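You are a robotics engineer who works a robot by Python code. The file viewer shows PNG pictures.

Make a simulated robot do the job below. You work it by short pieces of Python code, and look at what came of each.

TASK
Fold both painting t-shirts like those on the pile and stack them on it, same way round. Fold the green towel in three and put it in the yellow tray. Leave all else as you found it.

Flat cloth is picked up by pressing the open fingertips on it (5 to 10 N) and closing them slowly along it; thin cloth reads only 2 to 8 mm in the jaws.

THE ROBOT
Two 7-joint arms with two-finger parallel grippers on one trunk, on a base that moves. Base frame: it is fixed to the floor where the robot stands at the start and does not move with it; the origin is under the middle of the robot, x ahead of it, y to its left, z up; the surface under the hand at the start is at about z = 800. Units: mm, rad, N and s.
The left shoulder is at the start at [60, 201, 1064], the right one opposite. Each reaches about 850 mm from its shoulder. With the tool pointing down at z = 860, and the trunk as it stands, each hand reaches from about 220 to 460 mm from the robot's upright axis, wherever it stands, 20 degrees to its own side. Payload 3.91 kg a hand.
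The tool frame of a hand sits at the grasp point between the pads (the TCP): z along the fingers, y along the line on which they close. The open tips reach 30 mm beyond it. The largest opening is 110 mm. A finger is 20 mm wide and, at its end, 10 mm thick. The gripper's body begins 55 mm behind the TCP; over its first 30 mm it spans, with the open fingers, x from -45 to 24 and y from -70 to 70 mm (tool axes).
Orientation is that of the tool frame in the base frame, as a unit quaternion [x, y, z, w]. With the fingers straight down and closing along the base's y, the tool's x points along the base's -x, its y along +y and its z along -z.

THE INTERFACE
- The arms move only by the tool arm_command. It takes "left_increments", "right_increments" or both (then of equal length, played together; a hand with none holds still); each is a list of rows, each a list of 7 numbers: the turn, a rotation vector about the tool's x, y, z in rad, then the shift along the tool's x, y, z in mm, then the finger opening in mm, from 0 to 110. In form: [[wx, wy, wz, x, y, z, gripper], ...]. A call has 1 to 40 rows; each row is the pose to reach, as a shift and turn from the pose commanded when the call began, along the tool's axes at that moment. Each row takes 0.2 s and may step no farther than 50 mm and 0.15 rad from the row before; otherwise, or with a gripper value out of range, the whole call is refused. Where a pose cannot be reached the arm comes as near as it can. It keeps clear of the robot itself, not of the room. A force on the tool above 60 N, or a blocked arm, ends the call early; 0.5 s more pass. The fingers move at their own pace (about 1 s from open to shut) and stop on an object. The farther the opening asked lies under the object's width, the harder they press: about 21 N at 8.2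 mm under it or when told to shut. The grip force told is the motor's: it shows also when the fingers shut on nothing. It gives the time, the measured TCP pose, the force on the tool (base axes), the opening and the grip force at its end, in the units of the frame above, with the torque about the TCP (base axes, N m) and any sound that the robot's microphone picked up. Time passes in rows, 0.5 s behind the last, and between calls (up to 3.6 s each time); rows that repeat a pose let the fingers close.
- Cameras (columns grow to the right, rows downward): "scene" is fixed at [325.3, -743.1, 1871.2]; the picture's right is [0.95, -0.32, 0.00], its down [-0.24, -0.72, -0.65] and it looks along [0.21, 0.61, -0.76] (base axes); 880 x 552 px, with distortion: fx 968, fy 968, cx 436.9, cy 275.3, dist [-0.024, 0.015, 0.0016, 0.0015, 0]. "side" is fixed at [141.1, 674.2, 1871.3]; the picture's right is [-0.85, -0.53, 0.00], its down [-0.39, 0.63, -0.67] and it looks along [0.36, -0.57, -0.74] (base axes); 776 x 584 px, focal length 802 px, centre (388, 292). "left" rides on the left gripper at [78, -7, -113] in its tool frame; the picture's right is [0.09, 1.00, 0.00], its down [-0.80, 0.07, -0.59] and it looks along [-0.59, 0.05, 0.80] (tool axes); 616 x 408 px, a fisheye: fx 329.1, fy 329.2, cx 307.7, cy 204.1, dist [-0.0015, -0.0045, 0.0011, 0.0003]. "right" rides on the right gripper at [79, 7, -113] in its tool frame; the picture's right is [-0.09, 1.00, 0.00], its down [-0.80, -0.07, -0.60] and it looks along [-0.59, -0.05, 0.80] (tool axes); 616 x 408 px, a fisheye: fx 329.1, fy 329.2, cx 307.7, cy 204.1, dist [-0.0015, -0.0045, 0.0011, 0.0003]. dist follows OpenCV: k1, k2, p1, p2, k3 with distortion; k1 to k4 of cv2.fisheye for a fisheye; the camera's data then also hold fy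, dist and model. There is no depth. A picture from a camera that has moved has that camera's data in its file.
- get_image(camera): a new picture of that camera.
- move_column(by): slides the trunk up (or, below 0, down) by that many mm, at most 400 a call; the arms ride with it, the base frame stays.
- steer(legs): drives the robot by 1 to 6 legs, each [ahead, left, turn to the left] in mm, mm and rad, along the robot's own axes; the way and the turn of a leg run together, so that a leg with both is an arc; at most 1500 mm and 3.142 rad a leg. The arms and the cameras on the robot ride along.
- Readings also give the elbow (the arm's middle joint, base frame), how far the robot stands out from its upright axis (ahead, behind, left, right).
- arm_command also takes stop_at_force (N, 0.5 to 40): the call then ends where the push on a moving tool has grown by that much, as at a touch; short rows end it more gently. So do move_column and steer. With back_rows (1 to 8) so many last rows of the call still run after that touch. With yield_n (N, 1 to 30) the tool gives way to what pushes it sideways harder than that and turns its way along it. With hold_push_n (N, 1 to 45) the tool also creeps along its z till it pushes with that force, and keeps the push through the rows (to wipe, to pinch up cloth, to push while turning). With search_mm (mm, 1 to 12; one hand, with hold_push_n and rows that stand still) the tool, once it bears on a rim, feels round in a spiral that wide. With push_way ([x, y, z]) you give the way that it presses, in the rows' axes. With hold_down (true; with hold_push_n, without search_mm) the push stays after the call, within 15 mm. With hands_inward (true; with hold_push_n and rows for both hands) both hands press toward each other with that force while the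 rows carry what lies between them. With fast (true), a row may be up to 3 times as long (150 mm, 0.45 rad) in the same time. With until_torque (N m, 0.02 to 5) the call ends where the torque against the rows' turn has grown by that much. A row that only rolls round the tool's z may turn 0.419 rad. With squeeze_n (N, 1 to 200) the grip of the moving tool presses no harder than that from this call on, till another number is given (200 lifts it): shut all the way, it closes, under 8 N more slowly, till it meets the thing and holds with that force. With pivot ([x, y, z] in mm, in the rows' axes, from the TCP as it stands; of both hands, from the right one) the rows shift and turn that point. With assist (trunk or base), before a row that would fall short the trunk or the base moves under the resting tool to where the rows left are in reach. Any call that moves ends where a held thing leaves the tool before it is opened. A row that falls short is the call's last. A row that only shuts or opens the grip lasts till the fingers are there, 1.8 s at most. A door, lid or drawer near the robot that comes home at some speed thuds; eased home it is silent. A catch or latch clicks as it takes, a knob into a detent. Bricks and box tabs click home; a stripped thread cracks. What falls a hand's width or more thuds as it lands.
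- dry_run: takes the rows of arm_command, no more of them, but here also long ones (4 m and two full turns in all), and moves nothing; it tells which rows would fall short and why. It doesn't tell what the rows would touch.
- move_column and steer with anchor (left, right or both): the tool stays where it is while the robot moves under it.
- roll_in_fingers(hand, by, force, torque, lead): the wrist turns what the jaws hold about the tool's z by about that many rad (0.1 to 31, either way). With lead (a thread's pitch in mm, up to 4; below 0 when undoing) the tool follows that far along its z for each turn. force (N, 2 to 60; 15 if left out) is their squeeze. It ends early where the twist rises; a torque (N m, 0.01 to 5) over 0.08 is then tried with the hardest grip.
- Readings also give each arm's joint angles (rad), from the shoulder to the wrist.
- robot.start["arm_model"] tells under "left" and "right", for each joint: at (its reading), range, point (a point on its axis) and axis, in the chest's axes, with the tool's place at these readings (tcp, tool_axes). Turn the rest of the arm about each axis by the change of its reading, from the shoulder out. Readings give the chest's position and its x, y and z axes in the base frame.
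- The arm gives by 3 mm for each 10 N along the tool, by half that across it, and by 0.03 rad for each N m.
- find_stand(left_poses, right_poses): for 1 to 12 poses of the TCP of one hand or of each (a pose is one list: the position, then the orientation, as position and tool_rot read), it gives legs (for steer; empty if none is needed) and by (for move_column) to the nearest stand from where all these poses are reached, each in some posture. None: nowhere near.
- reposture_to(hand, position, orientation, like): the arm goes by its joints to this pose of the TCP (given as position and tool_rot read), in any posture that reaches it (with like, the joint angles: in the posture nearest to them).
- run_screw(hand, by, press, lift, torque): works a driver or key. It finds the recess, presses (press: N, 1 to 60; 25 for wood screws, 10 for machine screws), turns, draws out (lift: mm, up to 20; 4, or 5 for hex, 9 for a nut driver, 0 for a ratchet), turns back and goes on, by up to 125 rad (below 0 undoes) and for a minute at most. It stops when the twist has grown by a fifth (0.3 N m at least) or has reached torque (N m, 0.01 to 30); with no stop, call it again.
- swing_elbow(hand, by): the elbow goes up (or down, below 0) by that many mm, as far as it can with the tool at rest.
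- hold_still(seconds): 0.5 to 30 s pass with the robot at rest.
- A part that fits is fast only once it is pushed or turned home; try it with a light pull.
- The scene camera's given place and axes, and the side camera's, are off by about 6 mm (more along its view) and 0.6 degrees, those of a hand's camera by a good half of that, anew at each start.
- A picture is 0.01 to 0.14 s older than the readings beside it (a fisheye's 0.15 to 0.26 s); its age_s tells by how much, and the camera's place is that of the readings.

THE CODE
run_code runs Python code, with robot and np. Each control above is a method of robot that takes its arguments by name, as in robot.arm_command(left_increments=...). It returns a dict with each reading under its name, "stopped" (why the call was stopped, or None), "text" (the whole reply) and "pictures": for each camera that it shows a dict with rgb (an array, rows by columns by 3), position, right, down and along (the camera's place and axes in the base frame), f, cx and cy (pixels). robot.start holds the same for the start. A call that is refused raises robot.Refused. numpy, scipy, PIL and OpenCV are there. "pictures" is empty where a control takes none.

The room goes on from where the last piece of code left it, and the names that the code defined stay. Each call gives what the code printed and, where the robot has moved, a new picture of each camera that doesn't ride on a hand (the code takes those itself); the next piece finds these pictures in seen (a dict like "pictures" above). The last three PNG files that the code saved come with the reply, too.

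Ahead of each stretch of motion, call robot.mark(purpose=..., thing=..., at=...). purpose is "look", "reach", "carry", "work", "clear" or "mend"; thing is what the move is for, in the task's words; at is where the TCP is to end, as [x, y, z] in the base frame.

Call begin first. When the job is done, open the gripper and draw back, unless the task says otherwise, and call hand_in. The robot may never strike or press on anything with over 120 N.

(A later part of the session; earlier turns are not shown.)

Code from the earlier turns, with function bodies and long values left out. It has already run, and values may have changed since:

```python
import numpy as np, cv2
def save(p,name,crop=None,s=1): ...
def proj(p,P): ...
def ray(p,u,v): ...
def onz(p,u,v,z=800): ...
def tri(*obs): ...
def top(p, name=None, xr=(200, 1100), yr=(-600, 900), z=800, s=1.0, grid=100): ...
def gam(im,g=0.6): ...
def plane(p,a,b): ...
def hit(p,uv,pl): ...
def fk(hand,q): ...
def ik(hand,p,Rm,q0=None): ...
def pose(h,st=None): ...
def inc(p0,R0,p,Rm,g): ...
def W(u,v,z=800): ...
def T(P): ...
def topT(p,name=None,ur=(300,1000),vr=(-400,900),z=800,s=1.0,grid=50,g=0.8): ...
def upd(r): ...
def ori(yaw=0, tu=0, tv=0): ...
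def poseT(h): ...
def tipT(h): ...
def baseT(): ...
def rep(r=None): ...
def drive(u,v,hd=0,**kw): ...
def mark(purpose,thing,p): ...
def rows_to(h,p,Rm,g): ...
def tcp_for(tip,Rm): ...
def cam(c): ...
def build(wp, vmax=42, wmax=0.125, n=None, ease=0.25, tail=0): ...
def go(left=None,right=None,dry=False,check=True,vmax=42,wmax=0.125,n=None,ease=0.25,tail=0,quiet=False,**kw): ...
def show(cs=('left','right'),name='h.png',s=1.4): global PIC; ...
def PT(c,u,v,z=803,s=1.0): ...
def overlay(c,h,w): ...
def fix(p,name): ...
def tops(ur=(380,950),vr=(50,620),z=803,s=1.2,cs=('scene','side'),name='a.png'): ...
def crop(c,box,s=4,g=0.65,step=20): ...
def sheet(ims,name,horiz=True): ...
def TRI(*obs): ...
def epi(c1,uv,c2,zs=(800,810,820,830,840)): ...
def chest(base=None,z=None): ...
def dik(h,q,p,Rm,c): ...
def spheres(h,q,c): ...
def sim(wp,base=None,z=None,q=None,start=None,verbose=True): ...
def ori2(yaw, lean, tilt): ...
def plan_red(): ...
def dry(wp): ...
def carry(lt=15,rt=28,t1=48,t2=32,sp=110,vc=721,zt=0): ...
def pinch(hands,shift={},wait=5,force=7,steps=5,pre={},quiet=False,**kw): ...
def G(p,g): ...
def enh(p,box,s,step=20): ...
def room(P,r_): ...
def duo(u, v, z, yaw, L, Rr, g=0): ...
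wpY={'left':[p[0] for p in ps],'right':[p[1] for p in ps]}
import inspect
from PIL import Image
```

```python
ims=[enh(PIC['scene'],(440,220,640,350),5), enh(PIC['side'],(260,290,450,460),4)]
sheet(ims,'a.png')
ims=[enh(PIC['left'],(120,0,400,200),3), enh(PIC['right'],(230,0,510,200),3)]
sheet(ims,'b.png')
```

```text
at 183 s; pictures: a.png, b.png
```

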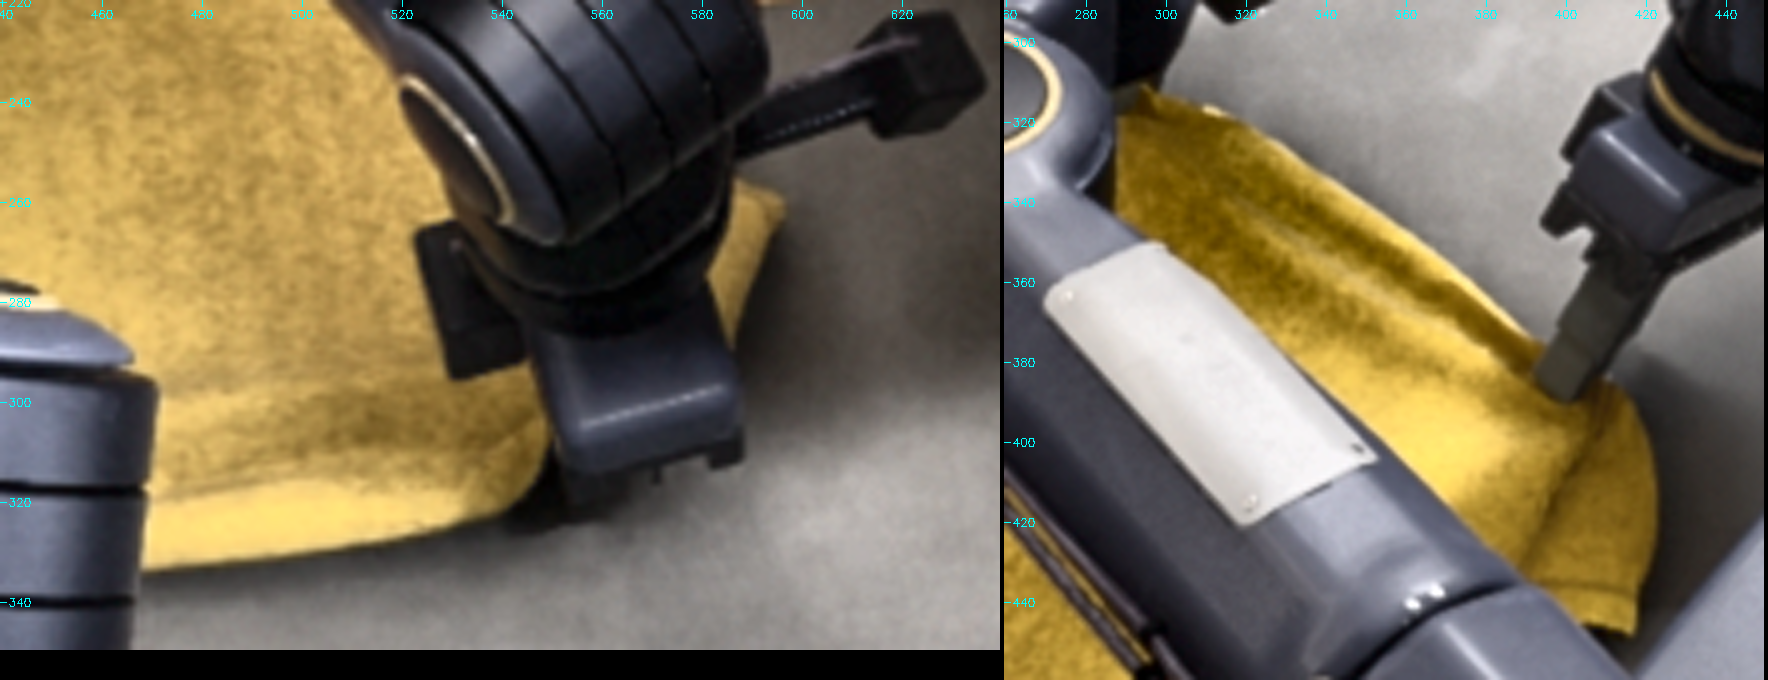

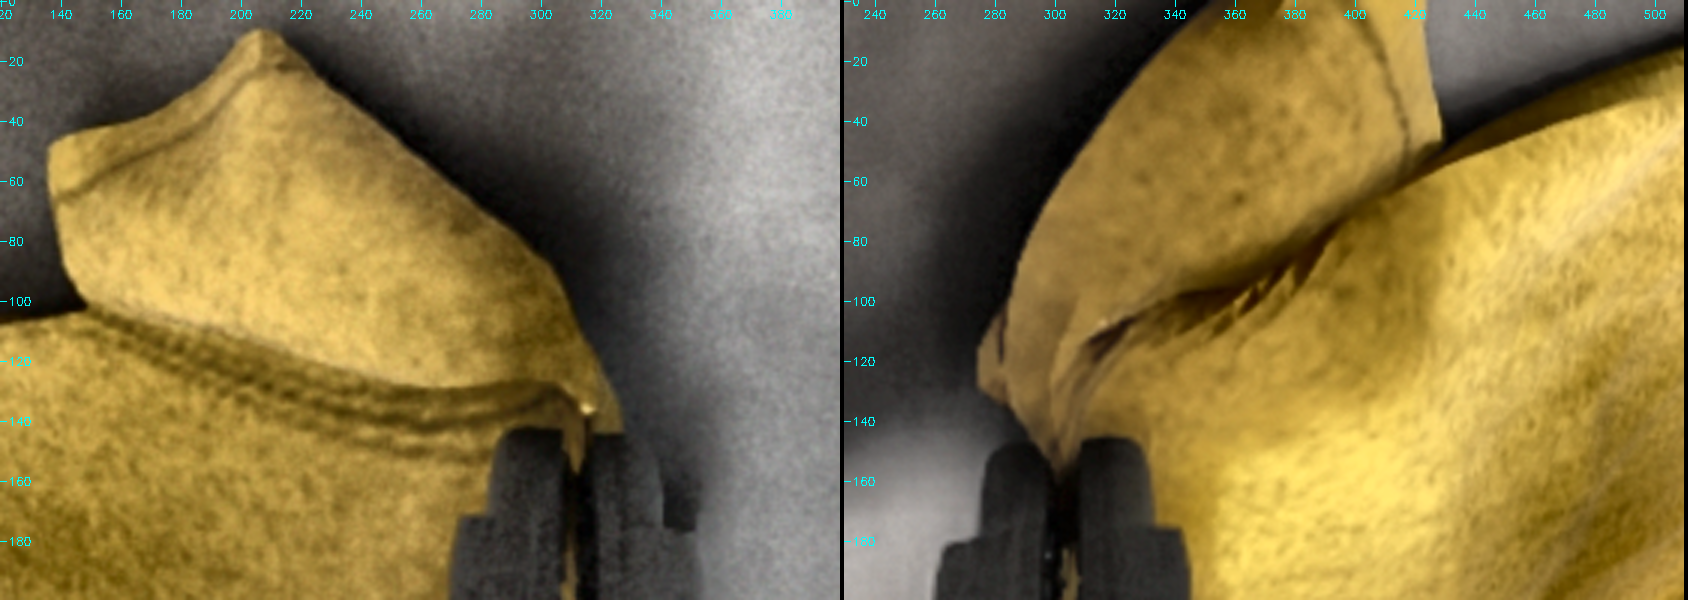

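```python
RL=wpY['left'][-1][1]; RR=wpY['right'][-1][1]
mark('mend','yellow painting t-shirt',(635,66,888))
r=go(left=[((754,72,850),RL,0),((754,66,888),RL,0)],right=[((516,72,850),RR,0),((516,66,888),RR,0)],vmax=22)
show()
ims=[enh(PIC['scene'],(400,220,640,380),4), enh(PIC['side'],(250,260,450,460),3.2)]
sheet(ims,'a.png')
```

```text
> left joints allow a turn about the tool's z of: [0.873, -5.061]
  > right joints allow a turn about the tool's z of: [1.396, -5.585]
left tcp [747.5  58.2 915.4] tip [753.7  66.2 887.2] z [ 0.21  0.27 -0.94] F [-1.2  0.8 -0.4] w 3.1 21.3 q [-0.3   1.62  1.12  0.88 -1.76  1.67 -2.02] elb [ 576.  289. 1128.]
right tcp [511.1  51.5 913.8] tip [516.3  65.4 887.7] z [ 0.17  0.46 -0.87] F [ 1.4 -0.5  0.5] w 3.1 21.2 q [ 0.41  0.5   0.29  2.47 -2.35 -0.03  2.22] elb [ 413. -179. 1367.]
t 184.1 base [195.3 182.5   1.2] chest z 1110.7 out [620.0, 290.0, 290.0, 440.0]
at 185 s; pictures: scene, side, h.png, a.png
```

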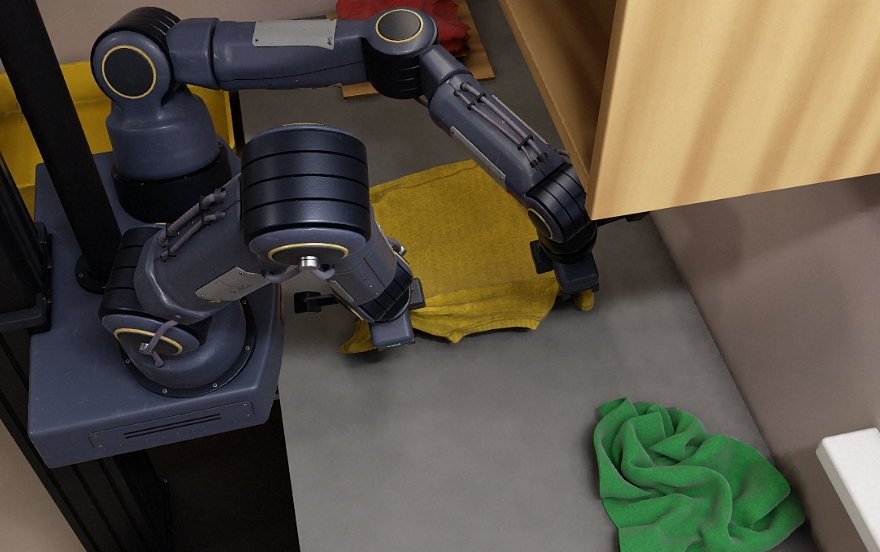

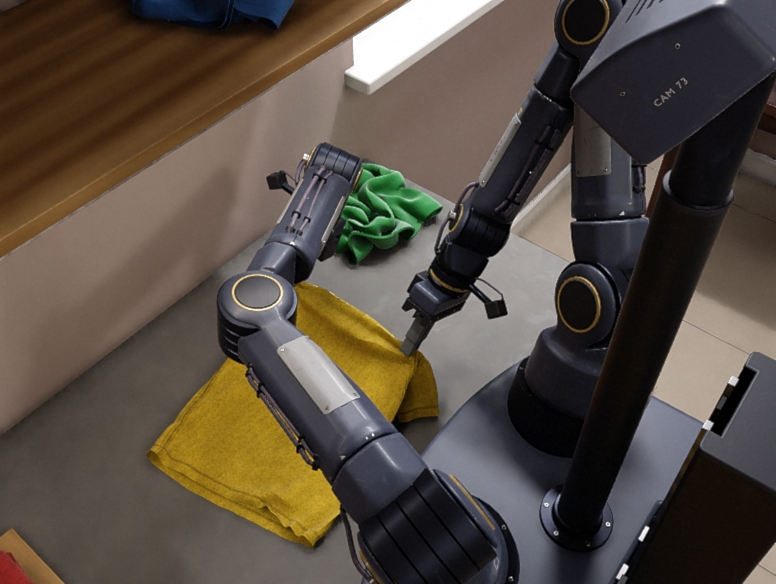

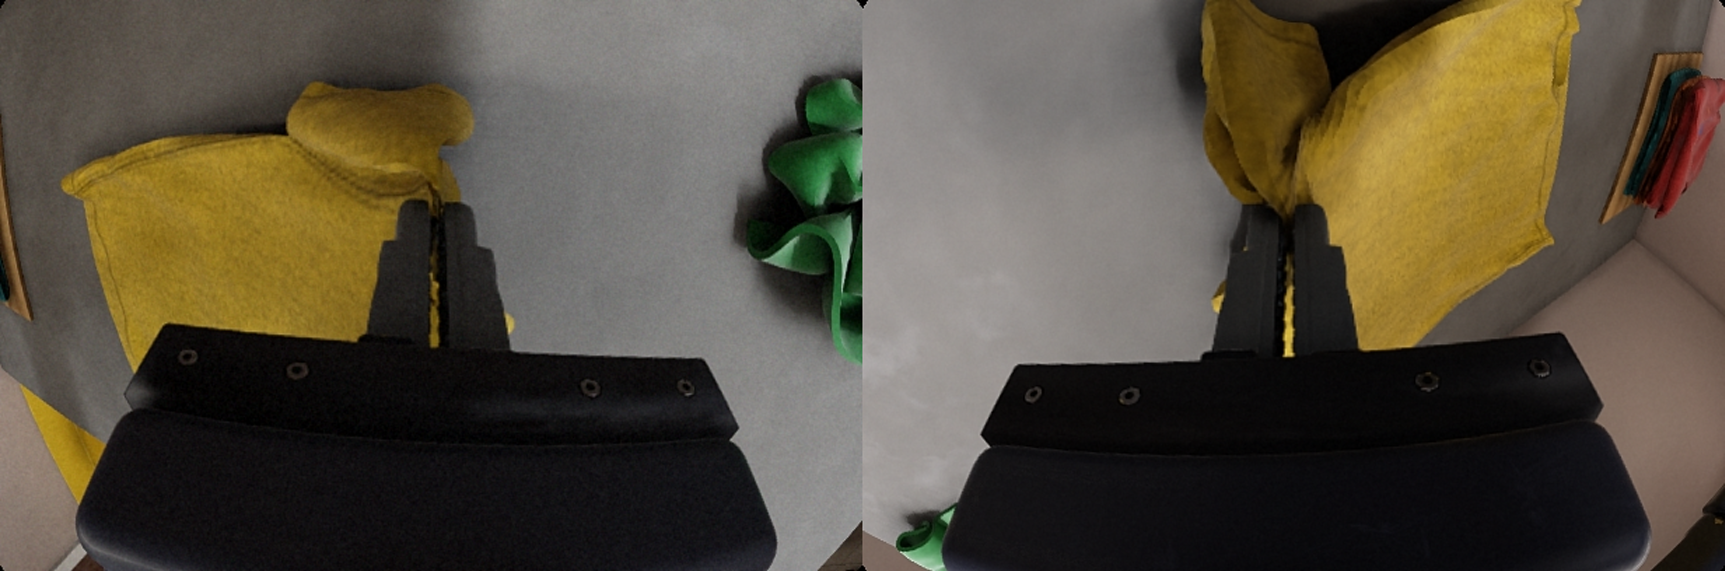

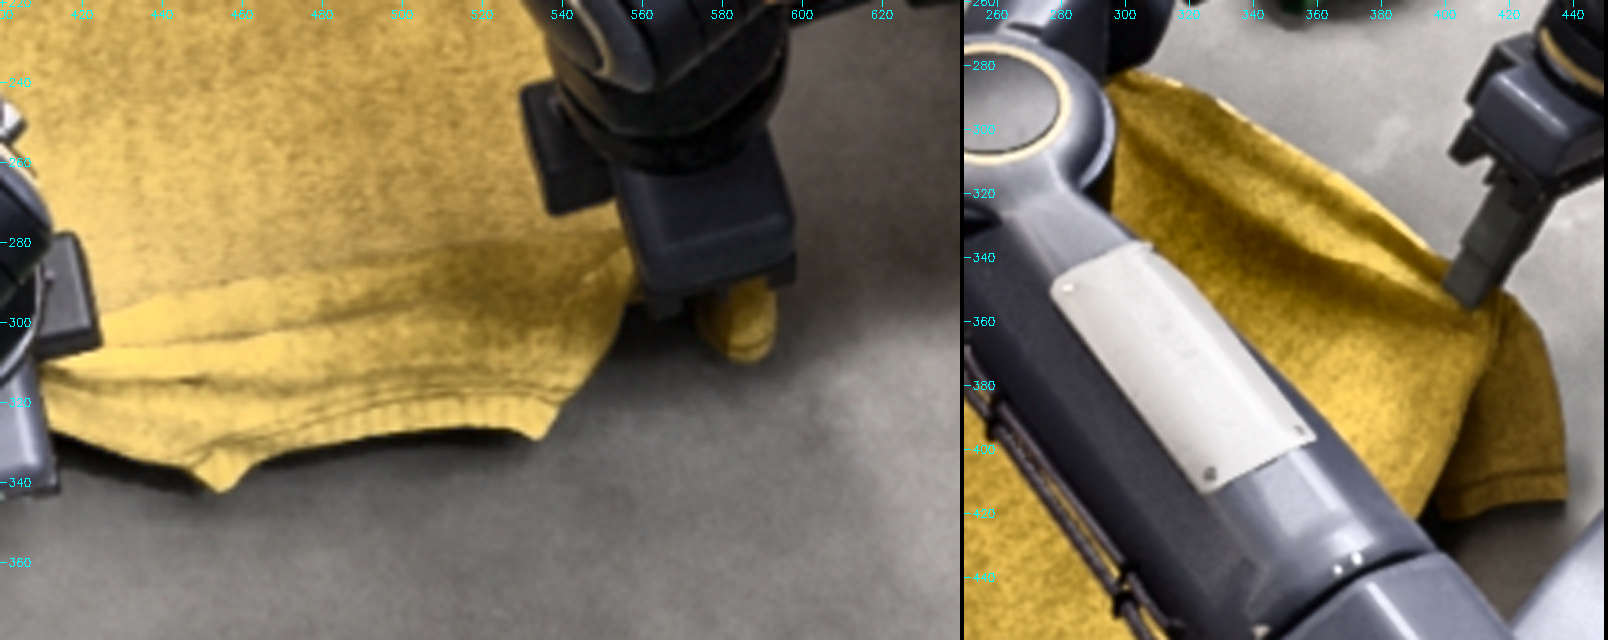

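```python
print(PT('scene',455,342,810),PT('scene',535,329,810))
mark('mend','yellow painting t-shirt',(630,128,820))
pl=[(754,66,872),(750,84,858),(746,108,838),(744,124,820)]
pr_=[(516,68,872),(515,90,858),(514,118,838),(514,140,820)]
r=go(left=[(p,RL,0) for p in pl],right=[(p,RR,0) for p in pr_],vmax=18)
show()
ims=[enh(PIC['scene'],(380,200,640,380),3.6), enh(PIC['side'],(230,280,450,490),3.1)]
sheet(ims,'a.png')
```

```text
[598.9  58.5 810. ] [710.9  56.3 810. ]
  > left joints allow a turn about the tool's z of: [1.047, -5.061]
  > right joints allow a turn about the tool's z of: [1.745, -5.76]
left tcp [738.8 115.5 848.9] tip [745.1 123.6 820.7] z [ 0.21  0.27 -0.94] F [-0.3  0.4 -0.3] w 3.1 20.8 q [-0.1   1.65  1.03  1.13 -1.82  1.58 -1.92] elb [ 589.  350. 1100.]
right tcp [509.1 126.1 846.4] tip [514.3 140.  820.3] z [ 0.17  0.46 -0.87] F [ 0.9 -1.3  1.7] w 3.1 20.3 q [ 0.5   1.04  0.58  2.41 -2.44  0.51  2.28] elb [ 521. -204. 1224.]
t 186.6 base [195.3 182.5   1.2] chest z 1111.9 out [610.0, 290.0, 290.0, 470.0]
at 187 s; pictures: scene, side, h.png, a.png
```

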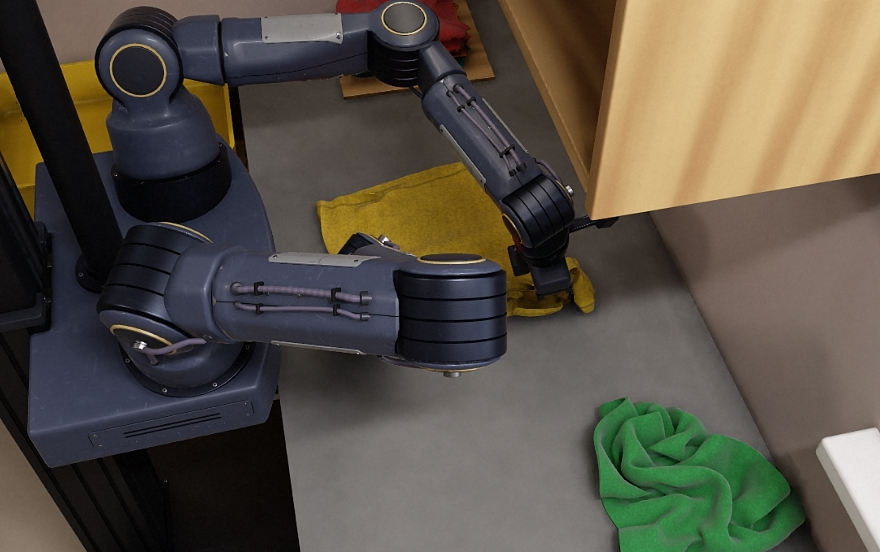

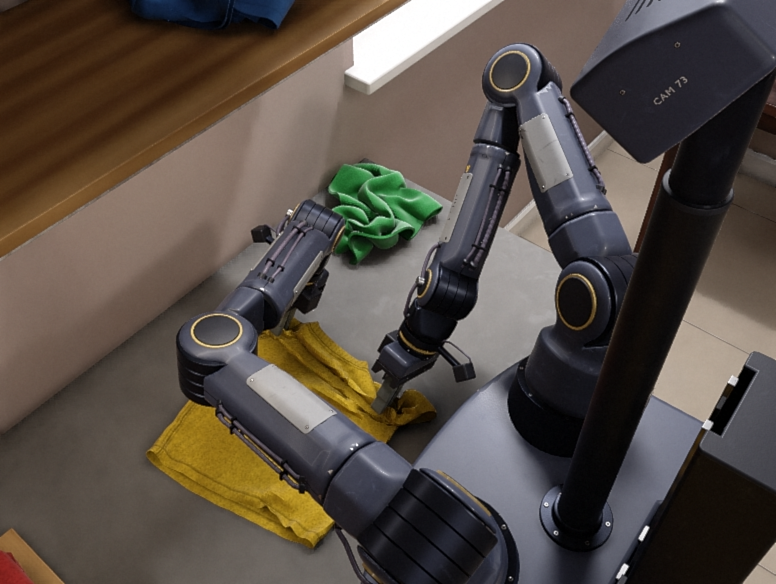

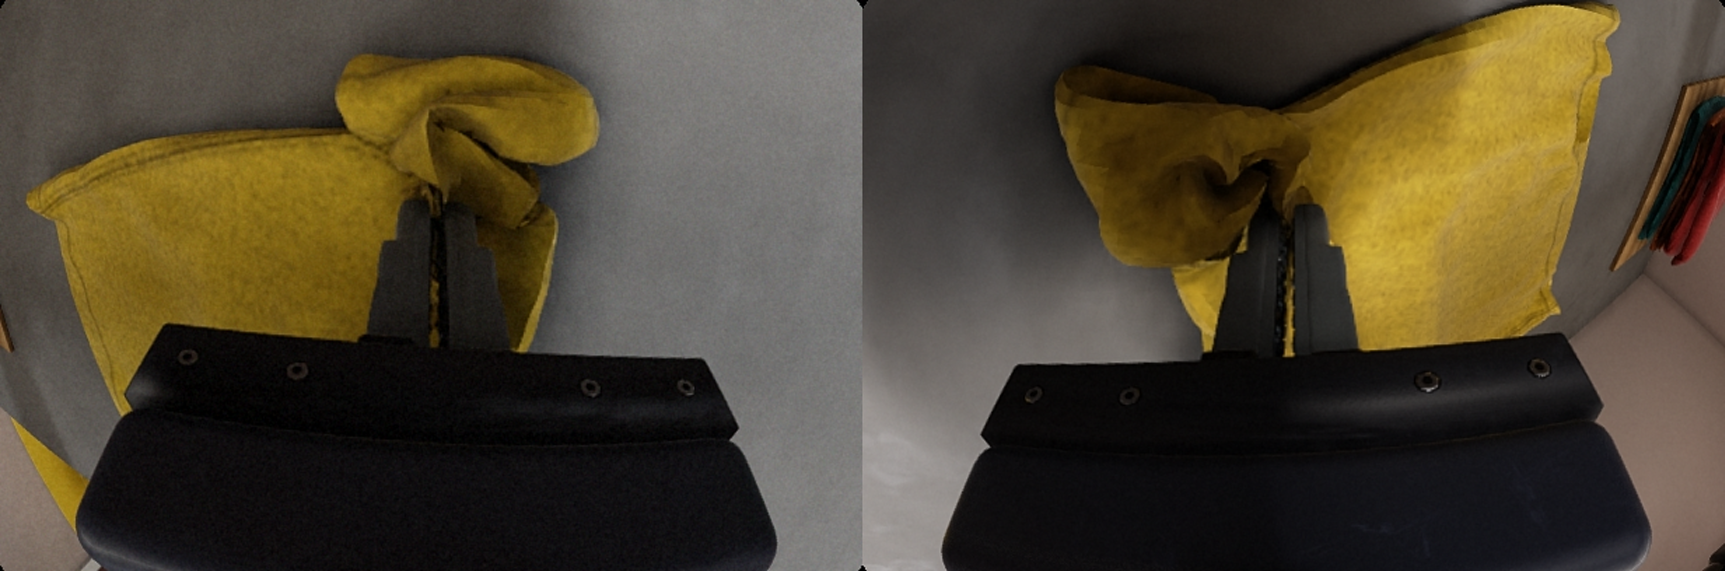

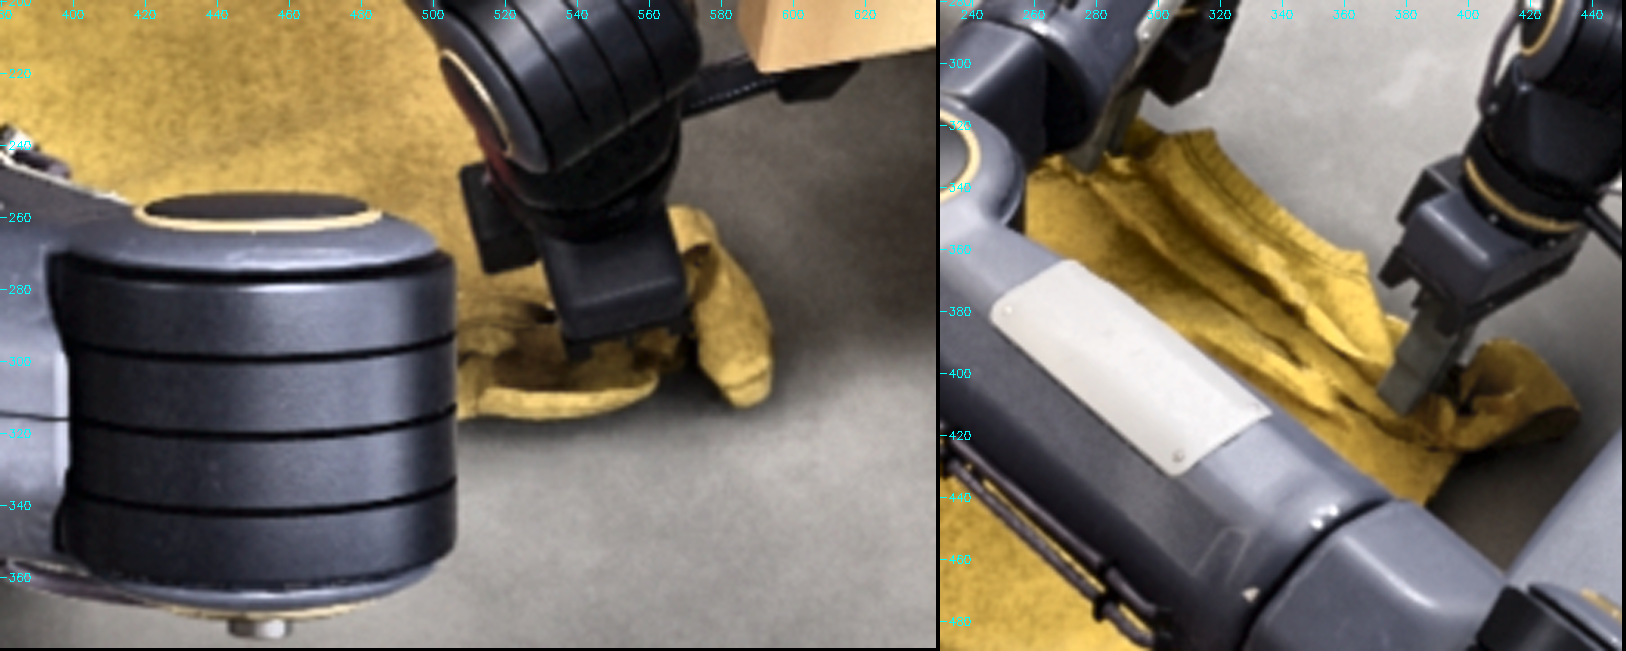

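```python
tops(ur=(400,820),vr=(250,500),z=803,s=2.4)
print(PT('left',28,197,805,1.4),PT('left',55,220,805,1.4),PT('left',100,152,805,1.4),PT('right',1612-862,6,805,1.4))
import inspect
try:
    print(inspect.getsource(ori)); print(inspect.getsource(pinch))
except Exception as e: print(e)
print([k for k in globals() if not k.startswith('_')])
```

```text
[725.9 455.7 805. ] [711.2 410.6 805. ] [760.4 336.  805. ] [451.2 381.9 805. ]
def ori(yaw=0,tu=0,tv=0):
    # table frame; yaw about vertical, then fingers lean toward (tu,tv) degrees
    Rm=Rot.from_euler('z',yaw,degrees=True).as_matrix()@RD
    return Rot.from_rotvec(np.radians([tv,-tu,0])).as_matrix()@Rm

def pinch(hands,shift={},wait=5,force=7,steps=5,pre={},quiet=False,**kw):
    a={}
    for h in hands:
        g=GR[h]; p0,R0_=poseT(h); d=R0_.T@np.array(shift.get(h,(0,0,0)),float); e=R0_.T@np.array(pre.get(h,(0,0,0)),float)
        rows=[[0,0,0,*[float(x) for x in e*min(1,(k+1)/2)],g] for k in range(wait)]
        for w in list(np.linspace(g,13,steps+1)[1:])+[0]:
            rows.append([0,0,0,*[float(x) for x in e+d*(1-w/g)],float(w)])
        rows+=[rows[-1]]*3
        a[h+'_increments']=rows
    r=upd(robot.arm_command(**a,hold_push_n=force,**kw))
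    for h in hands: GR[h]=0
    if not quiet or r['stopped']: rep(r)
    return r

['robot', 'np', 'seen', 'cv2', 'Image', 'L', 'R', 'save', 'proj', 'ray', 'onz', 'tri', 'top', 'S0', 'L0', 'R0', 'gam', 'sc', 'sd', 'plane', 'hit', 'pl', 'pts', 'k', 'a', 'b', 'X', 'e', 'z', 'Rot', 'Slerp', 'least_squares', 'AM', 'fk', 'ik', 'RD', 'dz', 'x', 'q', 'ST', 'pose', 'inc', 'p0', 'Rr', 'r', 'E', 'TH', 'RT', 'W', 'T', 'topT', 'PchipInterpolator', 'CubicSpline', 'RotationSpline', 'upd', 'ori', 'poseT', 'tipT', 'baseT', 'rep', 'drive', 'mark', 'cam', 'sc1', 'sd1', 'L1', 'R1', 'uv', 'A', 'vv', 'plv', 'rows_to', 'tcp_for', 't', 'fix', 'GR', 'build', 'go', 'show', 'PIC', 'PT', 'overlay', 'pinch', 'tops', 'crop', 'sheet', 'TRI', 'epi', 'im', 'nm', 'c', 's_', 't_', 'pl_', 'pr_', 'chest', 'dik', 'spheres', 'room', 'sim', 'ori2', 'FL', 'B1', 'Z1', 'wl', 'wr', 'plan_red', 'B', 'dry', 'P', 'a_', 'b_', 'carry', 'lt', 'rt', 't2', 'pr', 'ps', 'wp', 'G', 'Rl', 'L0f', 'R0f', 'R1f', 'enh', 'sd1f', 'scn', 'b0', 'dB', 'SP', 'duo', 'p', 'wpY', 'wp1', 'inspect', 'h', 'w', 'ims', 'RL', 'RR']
at 187 s; pictures: a.png
```

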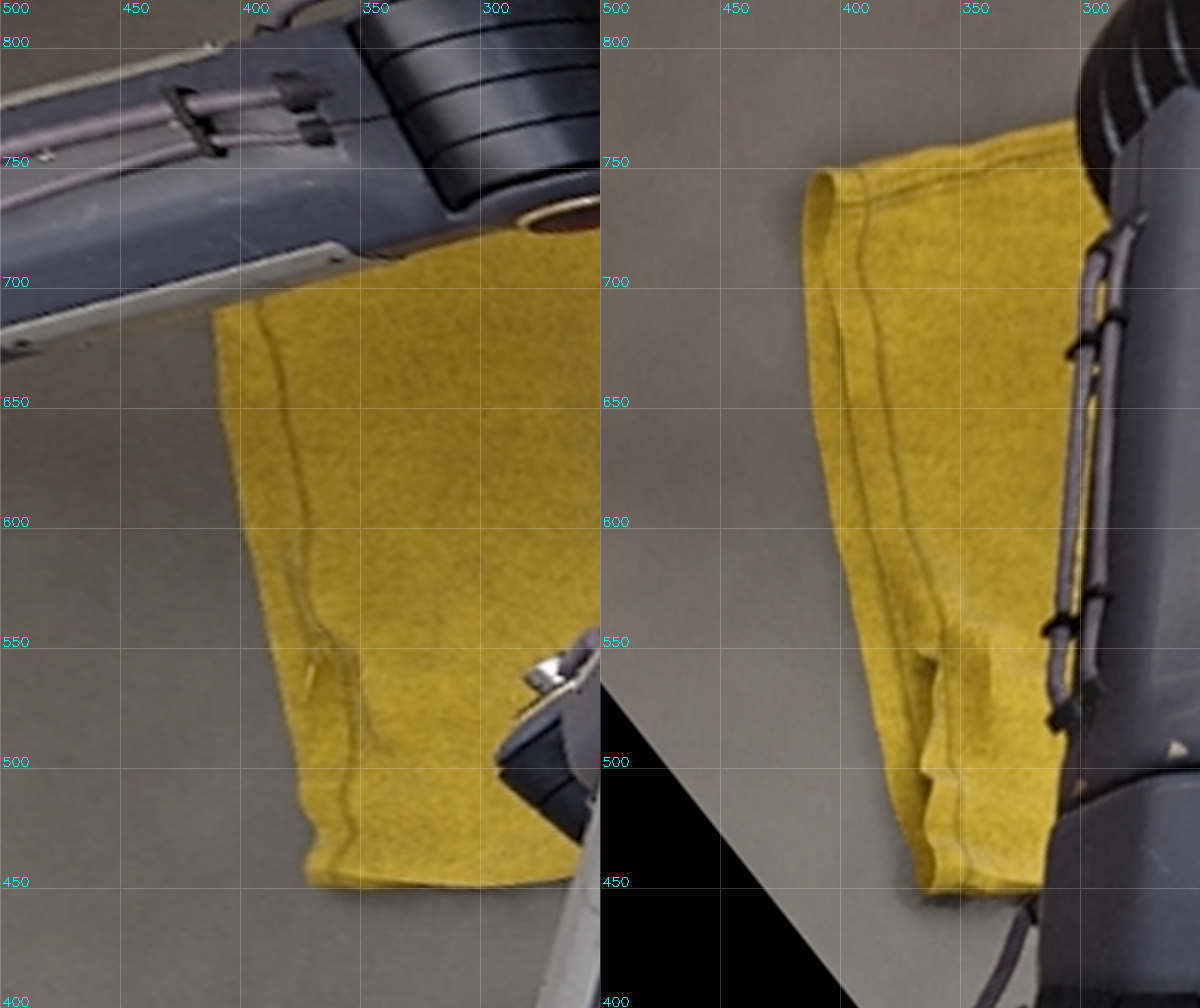

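```python
wp={'left':[((745,125,826),RL,16),((745,128,846),RL,24),((745,200,885),ori(-140,0,8),36),((742,340,870),ori(-90,-3,0),44),((741,380,835),ori(-82,-3,0),44),((741,380,817),ori(-82,-3,0),44)],
    'right':[((514,138,826),RR,16),((513,134,846),RR,24),((500,190,885),ori(38,5,22),36),((468,305,870),ori(90,3,12),44),((462,336,835),ori(98,3,10),44),((462,336,817),ori(98,3,10),44)]}
print(sim(wp)); dry(wp)
wp2={'left':wp['left']+[((730,380,820),ori(-82,-3,0),0),((778,505,822),ori(-90,-3,0),0)],'right':wp['right']+[((477,338,820),ori(98,3,10),0),((523,505,822),ori(90,3,28),0)]}
print(sim(wp2))
```

```text
0 arm-arm 101 | l err 0 cup/wallL/wallB/tab [199 395 132  77] q [-0.1  1.6  1.   1.1 -1.8  1.6 -1.9] | r err 0 cup/wallL/wallB/tab [ 95 691 354  64] q [ 0.5  1.   0.6  2.4 -2.4  0.5  2.3]
1 arm-arm 103 | l err 0 cup/wallL/wallB/tab [188 395 132  83] q [-0.1  1.6  1.1  1.1 -1.8  1.6 -1.9] | r err 0 cup/wallL/wallB/tab [ 81 696 360  70] q [ 0.5  0.9  0.6  2.4 -2.3  0.4  2.3]
2 arm-arm 108 | l err 0 cup/wallL/wallB/tab [184 345 116 107] q [ 0.1  1.5  1.2  1.2 -1.6  1.7 -1.4] | r err 0 cup/wallL/wallB/tab [ 48 635 370  94] q [-0.4  0.7 -0.   2.4 -1.9  0.   1.7]
3 arm-arm 110 | l err 0 cup/wallL/wallB/tab [186 215 122 142] q [ 0.5  1.4  1.3  1.4 -1.6  1.6 -0.8] | r err 0 cup/wallL/wallB/tab [ 96 518 389 141] q [-1.3  1.  -0.4  2.1 -2.3 -0.3  1.8]
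4 arm-arm 82 | l err 0 cup/wallL/wallB/tab [213 192 122 107] q [ 0.6  1.5  1.3  1.4 -1.6  1.6 -0.7] | r err 0 cup/wallL/wallB/tab [196 482 409 105] q [-1.3  1.1 -0.4  1.9 -2.3 -0.3  1.7]
5 arm-arm 82 | l err 0 cup/wallL/wallB/tab [232 192 123  89] q [ 0.6  1.5  1.2  1.4 -1.6  1.5 -0.7] | r err 0 cup/wallL/wallB/tab [187 482 415  87] q [-1.3  1.2 -0.4  1.9 -2.3 -0.3  1.7]
{'left': array([ 0.62570877,  1.48206431,  1.24056183,  1.36128313, -1.6403202 ,
        1.54193009, -0.70719704]), 'right': array([-1.25025798,  1.18068578, -0.35653179,  1.92752148, -2.32884671,
       -0.27615076,  1.72276329])}
0 arm-arm 101 | l err 0 cup/wallL/wallB/tab [199 395 132  77] q [-0.1  1.6  1.   1.1 -1.8  1.6 -1.9] | r err 0 cup/wallL/wallB/tab [ 95 691 354  64] q [ 0.5  1.   0.6  2.4 -2.4  0.5  2.3]
1 arm-arm 103 | l err 0 cup/wallL/wallB/tab [188 395 132  83] q [-0.1  1.6  1.1  1.1 -1.8  1.6 -1.9] | r err 0 cup/wallL/wallB/tab [ 81 696 360  70] q [ 0.5  0.9  0.6  2.4 -2.3  0.4  2.3]
2 arm-arm 108 | l err 0 cup/wallL/wallB/tab [184 345 116 107] q [ 0.1  1.5  1.2  1.2 -1.6  1.7 -1.4] | r err 0 cup/wallL/wallB/tab [ 48 635 370  94] q [-0.4  0.7 -0.   2.4 -1.9  0.   1.7]
3 arm-arm 110 | l err 0 cup/wallL/wallB/tab [186 215 122 142] q [ 0.5  1.4  1.3  1.4 -1.6  1.6 -0.8] | r err 0 cup/wallL/wallB/tab [ 96 518 389 141] q [-1.3  1.  -0.4  2.1 -2.3 -0.3  1.8]
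4 arm-arm 82 | l err 0 cup/wallL/wallB/tab [213 192 122 107] q [ 0.6  1.5  1.3  1.4 -1.6  1.6 -0.7] | r err 0 cup/wallL/wallB/tab [196 482 409 105] q [-1.3  1.1 -0.4  1.9 -2.3 -0.3  1.7]
5 arm-arm 82 | l err 0 cup/wallL/wallB/tab [232 192 123  89] q [ 0.6  1.5  1.2  1.4 -1.6  1.5 -0.7] | r err 0 cup/wallL/wallB/tab [187 482 415  87] q [-1.3  1.2 -0.4  1.9 -2.3 -0.3  1.7]
6 arm-arm 83 | l err 0 cup/wallL/wallB/tab [241 187 124  89] q [ 0.6  1.5  1.2  1.4 -1.6  1.5 -0.7] | r err 0 cup/wallL/wallB/tab [183 480 400  88] q [-1.2  1.2 -0.4  1.9 -2.3 -0.3  1.7]
7 arm-arm 72 | l err 0 cup/wallL/wallB/tab [239 166  87  92] q [ 0.7  1.4  1.3  1.1 -1.6  1.5 -1.2] | r err 0 cup/wallL/wallB/tab [154 358 353  85] q [-1.1  1.4 -0.2  1.4 -2.2 -0.3  1.8]
{'left': array([ 0.71959661,  1.42841786,  1.26265126,  1.10082784, -1.61237249,
        1.53923308, -1.21304909]), 'right': array([-1.10072835,  1.36625918, -0.23356968,  1.43763533, -2.21797709,
       -0.30773513,  1.76996489])}
at 187 s; pictures: scene, side
```

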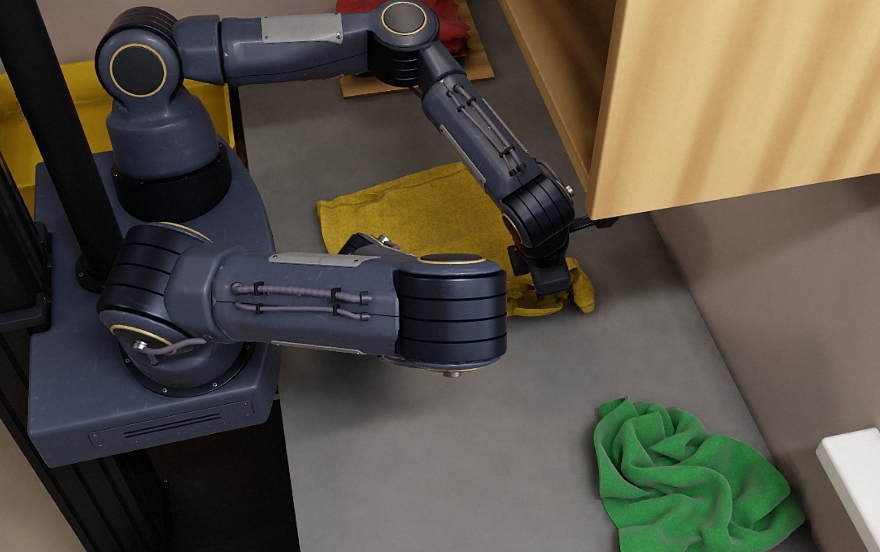

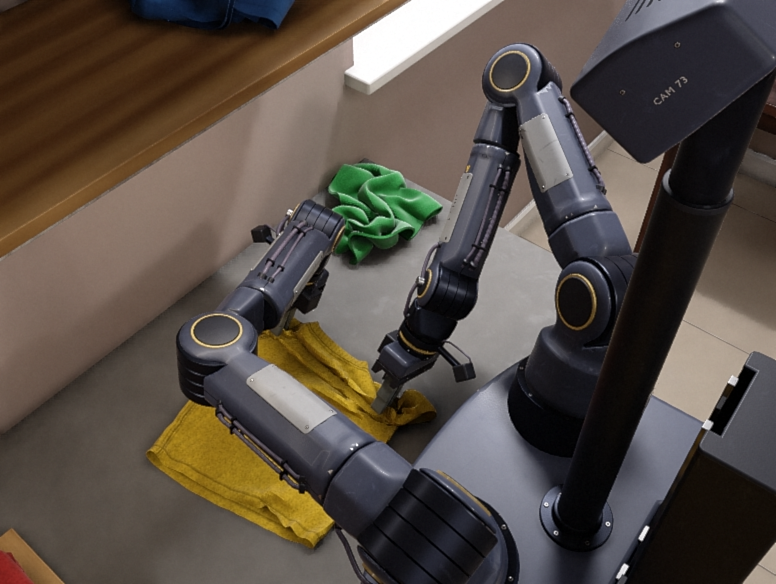

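```python
wp={'left':[((745,125,826),RL,16),((745,128,846),RL,24),((745,200,875),ori(-140,0,8),36),((742,340,865),ori(-90,-3,0),44),((741,380,835),ori(-82,-3,0),44),((741,380,819),ori(-82,-3,0),44)],
    'right':[((514,138,826),RR,16),((513,134,846),RR,24),((495,195,865),ori(38,5,24),36),((468,305,858),ori(90,3,14),44),((462,336,835),ori(98,3,10),44),((462,336,819),ori(98,3,10),44)]}
mark('clear','yellow painting t-shirt',(630,130,846))
r=go(**{h:w[:2] for h,w in wp.items()},vmax=12,quiet=True)
mark('reach','yellow painting t-shirt',(600,360,819))
r=go(**{h:w[2:] for h,w in wp.items()})
show()
tops(ur=(340,950),vr=(-100,620),z=803,s=1.1)
```

```text
> left joints allow a turn about the tool's z of: [2.269, -3.665]
  > right joints allow a turn about the tool's z of: [0.873, -4.538]
left tcp [743.3 380.2 848.4] tip [741.6 380.1 818.4] z [-0.06 -0.   -1.  ] F [-0.2  0.4 -0.3] w 42.8 0.1 q [ 0.63  1.48  1.25  1.37 -1.64  1.55 -0.71] elb [ 520.  587. 1073.]
right tcp [460.2 329.8 848.1] tip [461.6 334.9 818.6] z [ 0.05  0.17 -0.98] F [ 0.2 -0.5  0.2] w 44.0 0.1 q [-1.31  1.18 -0.41  1.93 -2.23 -0.32  1.65] elb [ 338.  222. 1334.]
t 193.3 base [195.3 182.5   1.2] chest z 1110.4 out [620.0, 290.0, 470.0, 290.0]
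at 193 s; pictures: scene, side, h.png, a.png
```

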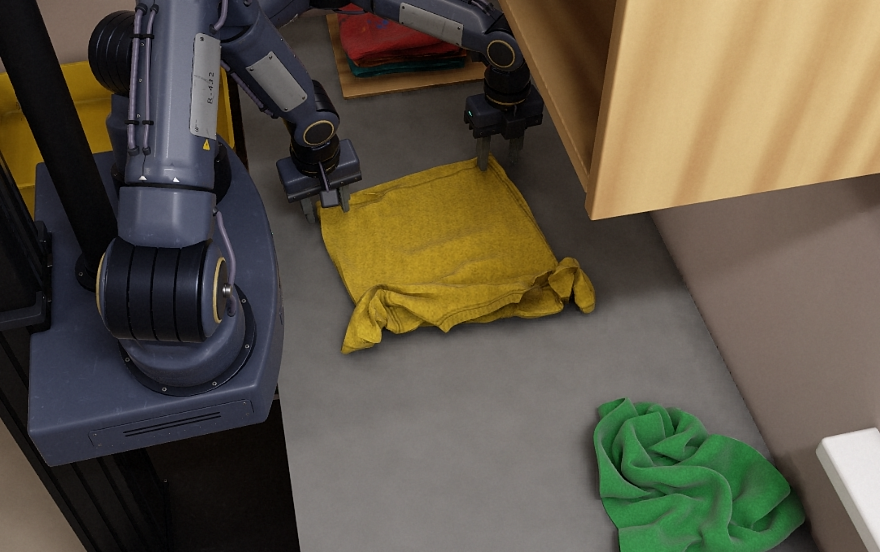

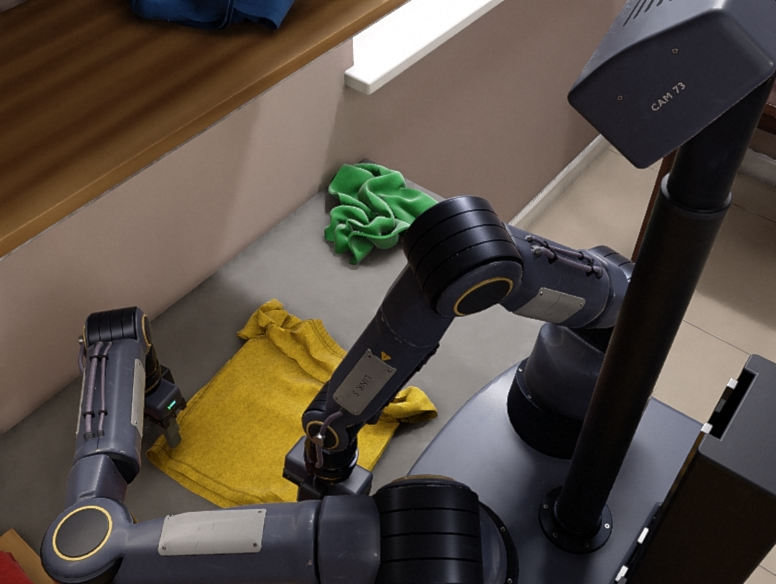

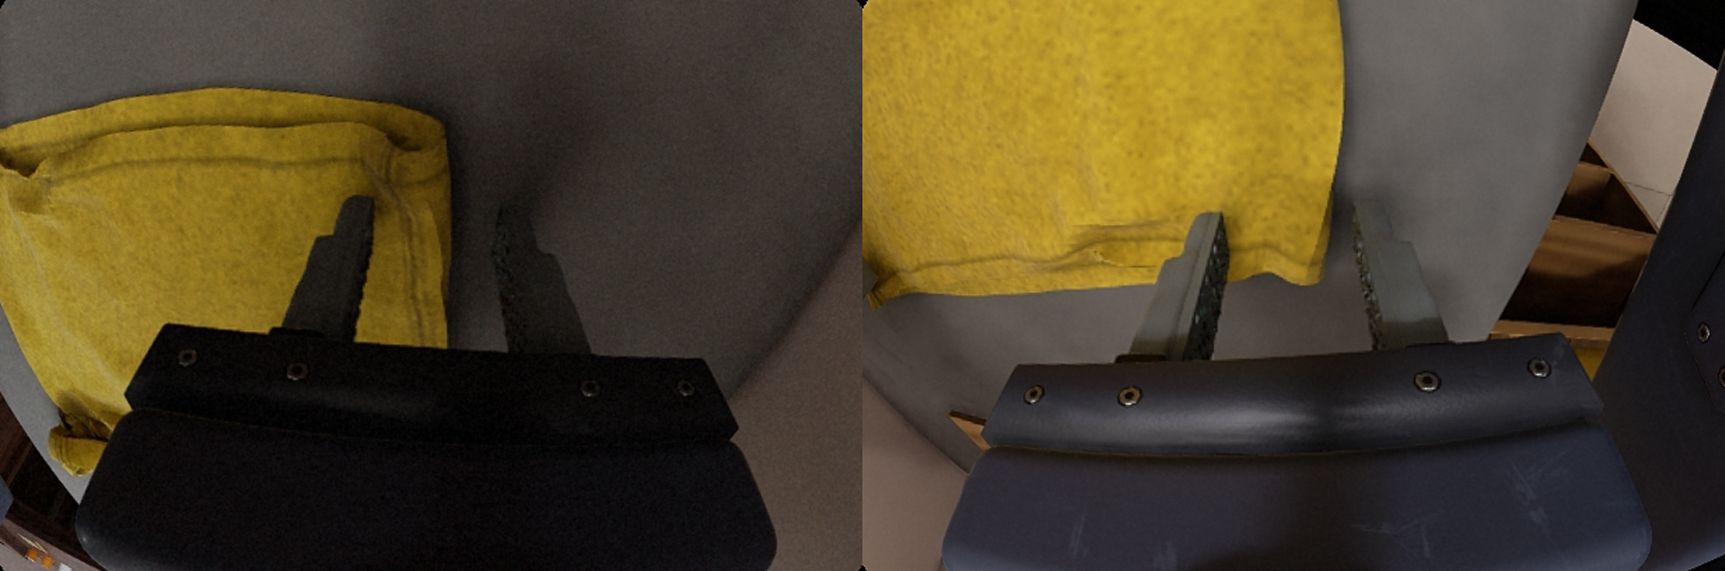

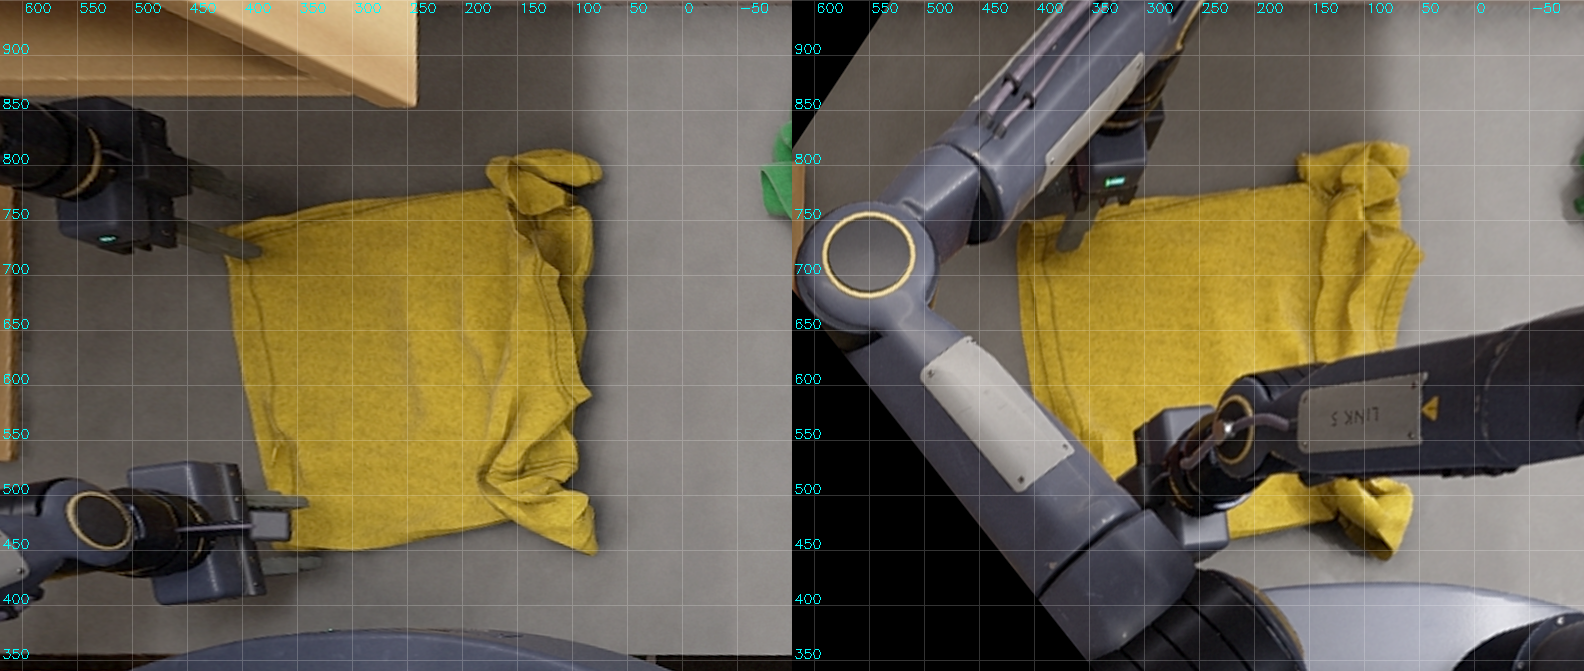

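```python
wpH={'left':[((735,345,890),ori(-85,0,-12),0),((755,250,1030),ori(-88,5,-42),0),((770,150,1135),ori(-90,8,-66),0),((773,100,1188),ori(-90,8,-74),0)],
     'right':[((484,310,890),ori(96,5,16),0),((501,232,1030),ori(93,10,30),0),((515,145,1135),ori(90,14,38),0),((518,100,1188),ori(90,15,40),0)]}
_=sim(wpH); print(dry(wpH))
mark('reach','yellow painting t-shirt',(600,358,803))
r=pinch(['left','right'],shift={'left':(-15,-2,0),'right':(15,2,0)},pre={'left':(-3,0,0),'right':(0,0,0)},wait=6)
show()
```

```text
0 arm-arm 82 | l err 0 cup/wallL/wallB/tab [200 175 126 101] q [ 0.7  1.4  1.4  1.5 -1.5  1.5 -0.7] | r err 0 cup/wallL/wallB/tab [193 487 397  99] q [-1.2  0.9 -0.4  2.1 -2.2 -0.3  1.6]
1 arm-arm 122 | l err 0 cup/wallL/wallB/tab [116 175 124 179] q [ 0.6  1.5  1.7  1.4 -1.3  1.4 -0.8] | r err 0 cup/wallL/wallB/tab [154 538 389 173] q [-1.3  0.3 -0.7  2.3 -2.5 -0.4  1.6]
2 arm-arm 156 | l err 0 cup/wallL/wallB/tab [ 91 193 113 187] q [ 0.5  1.6  1.9  1.4 -1.2  1.2 -0.8] | r err 31 cup/wallL/wallB/tab [107 645 382 236] q [-0.4 -0.2 -0.   2.2 -2.8 -0.7  1.8]
3 arm-arm 181 | l err 0 cup/wallL/wallB/tab [ 69 244 109 188] q [ 0.4  1.6  1.9  1.3 -1.2  1.1 -0.7] | r err 2 cup/wallL/wallB/tab [ 86 732 380 236] q [-0.3 -0.3 -0.   2.1 -2.8 -1.   1.7]
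every row is in reach
  > left joints allow a turn about the tool's z of: [2.269, -3.665]
  > right joints allow a turn about the tool's z of: [0.873, -4.189]
left tcp [725.9 377.7 831.8] tip [724.5 377.7 801.8] z [-0.04 -0.   -1.  ] F [3.  0.6 7.6] w 4.7 4.6 q [ 0.67  1.48  1.22  1.45 -1.66  1.51 -0.66] elb [ 513.  595. 1067.]
right tcp [475.1 335.3 832.9] tip [476.5 340.3 803.4] z [ 0.05  0.17 -0.98] F [-3.5 -0.7  5.4] w 4.7 3.1 q [-1.27  1.24 -0.41  1.87 -2.22 -0.33  1.62] elb [ 351.  231. 1318.]
t 196.5 base [195.3 182.5   1.2] chest z 1110.5 out [600.0, 290.0, 480.0, 290.0]
at 197 s; pictures: scene, side, h.png
```

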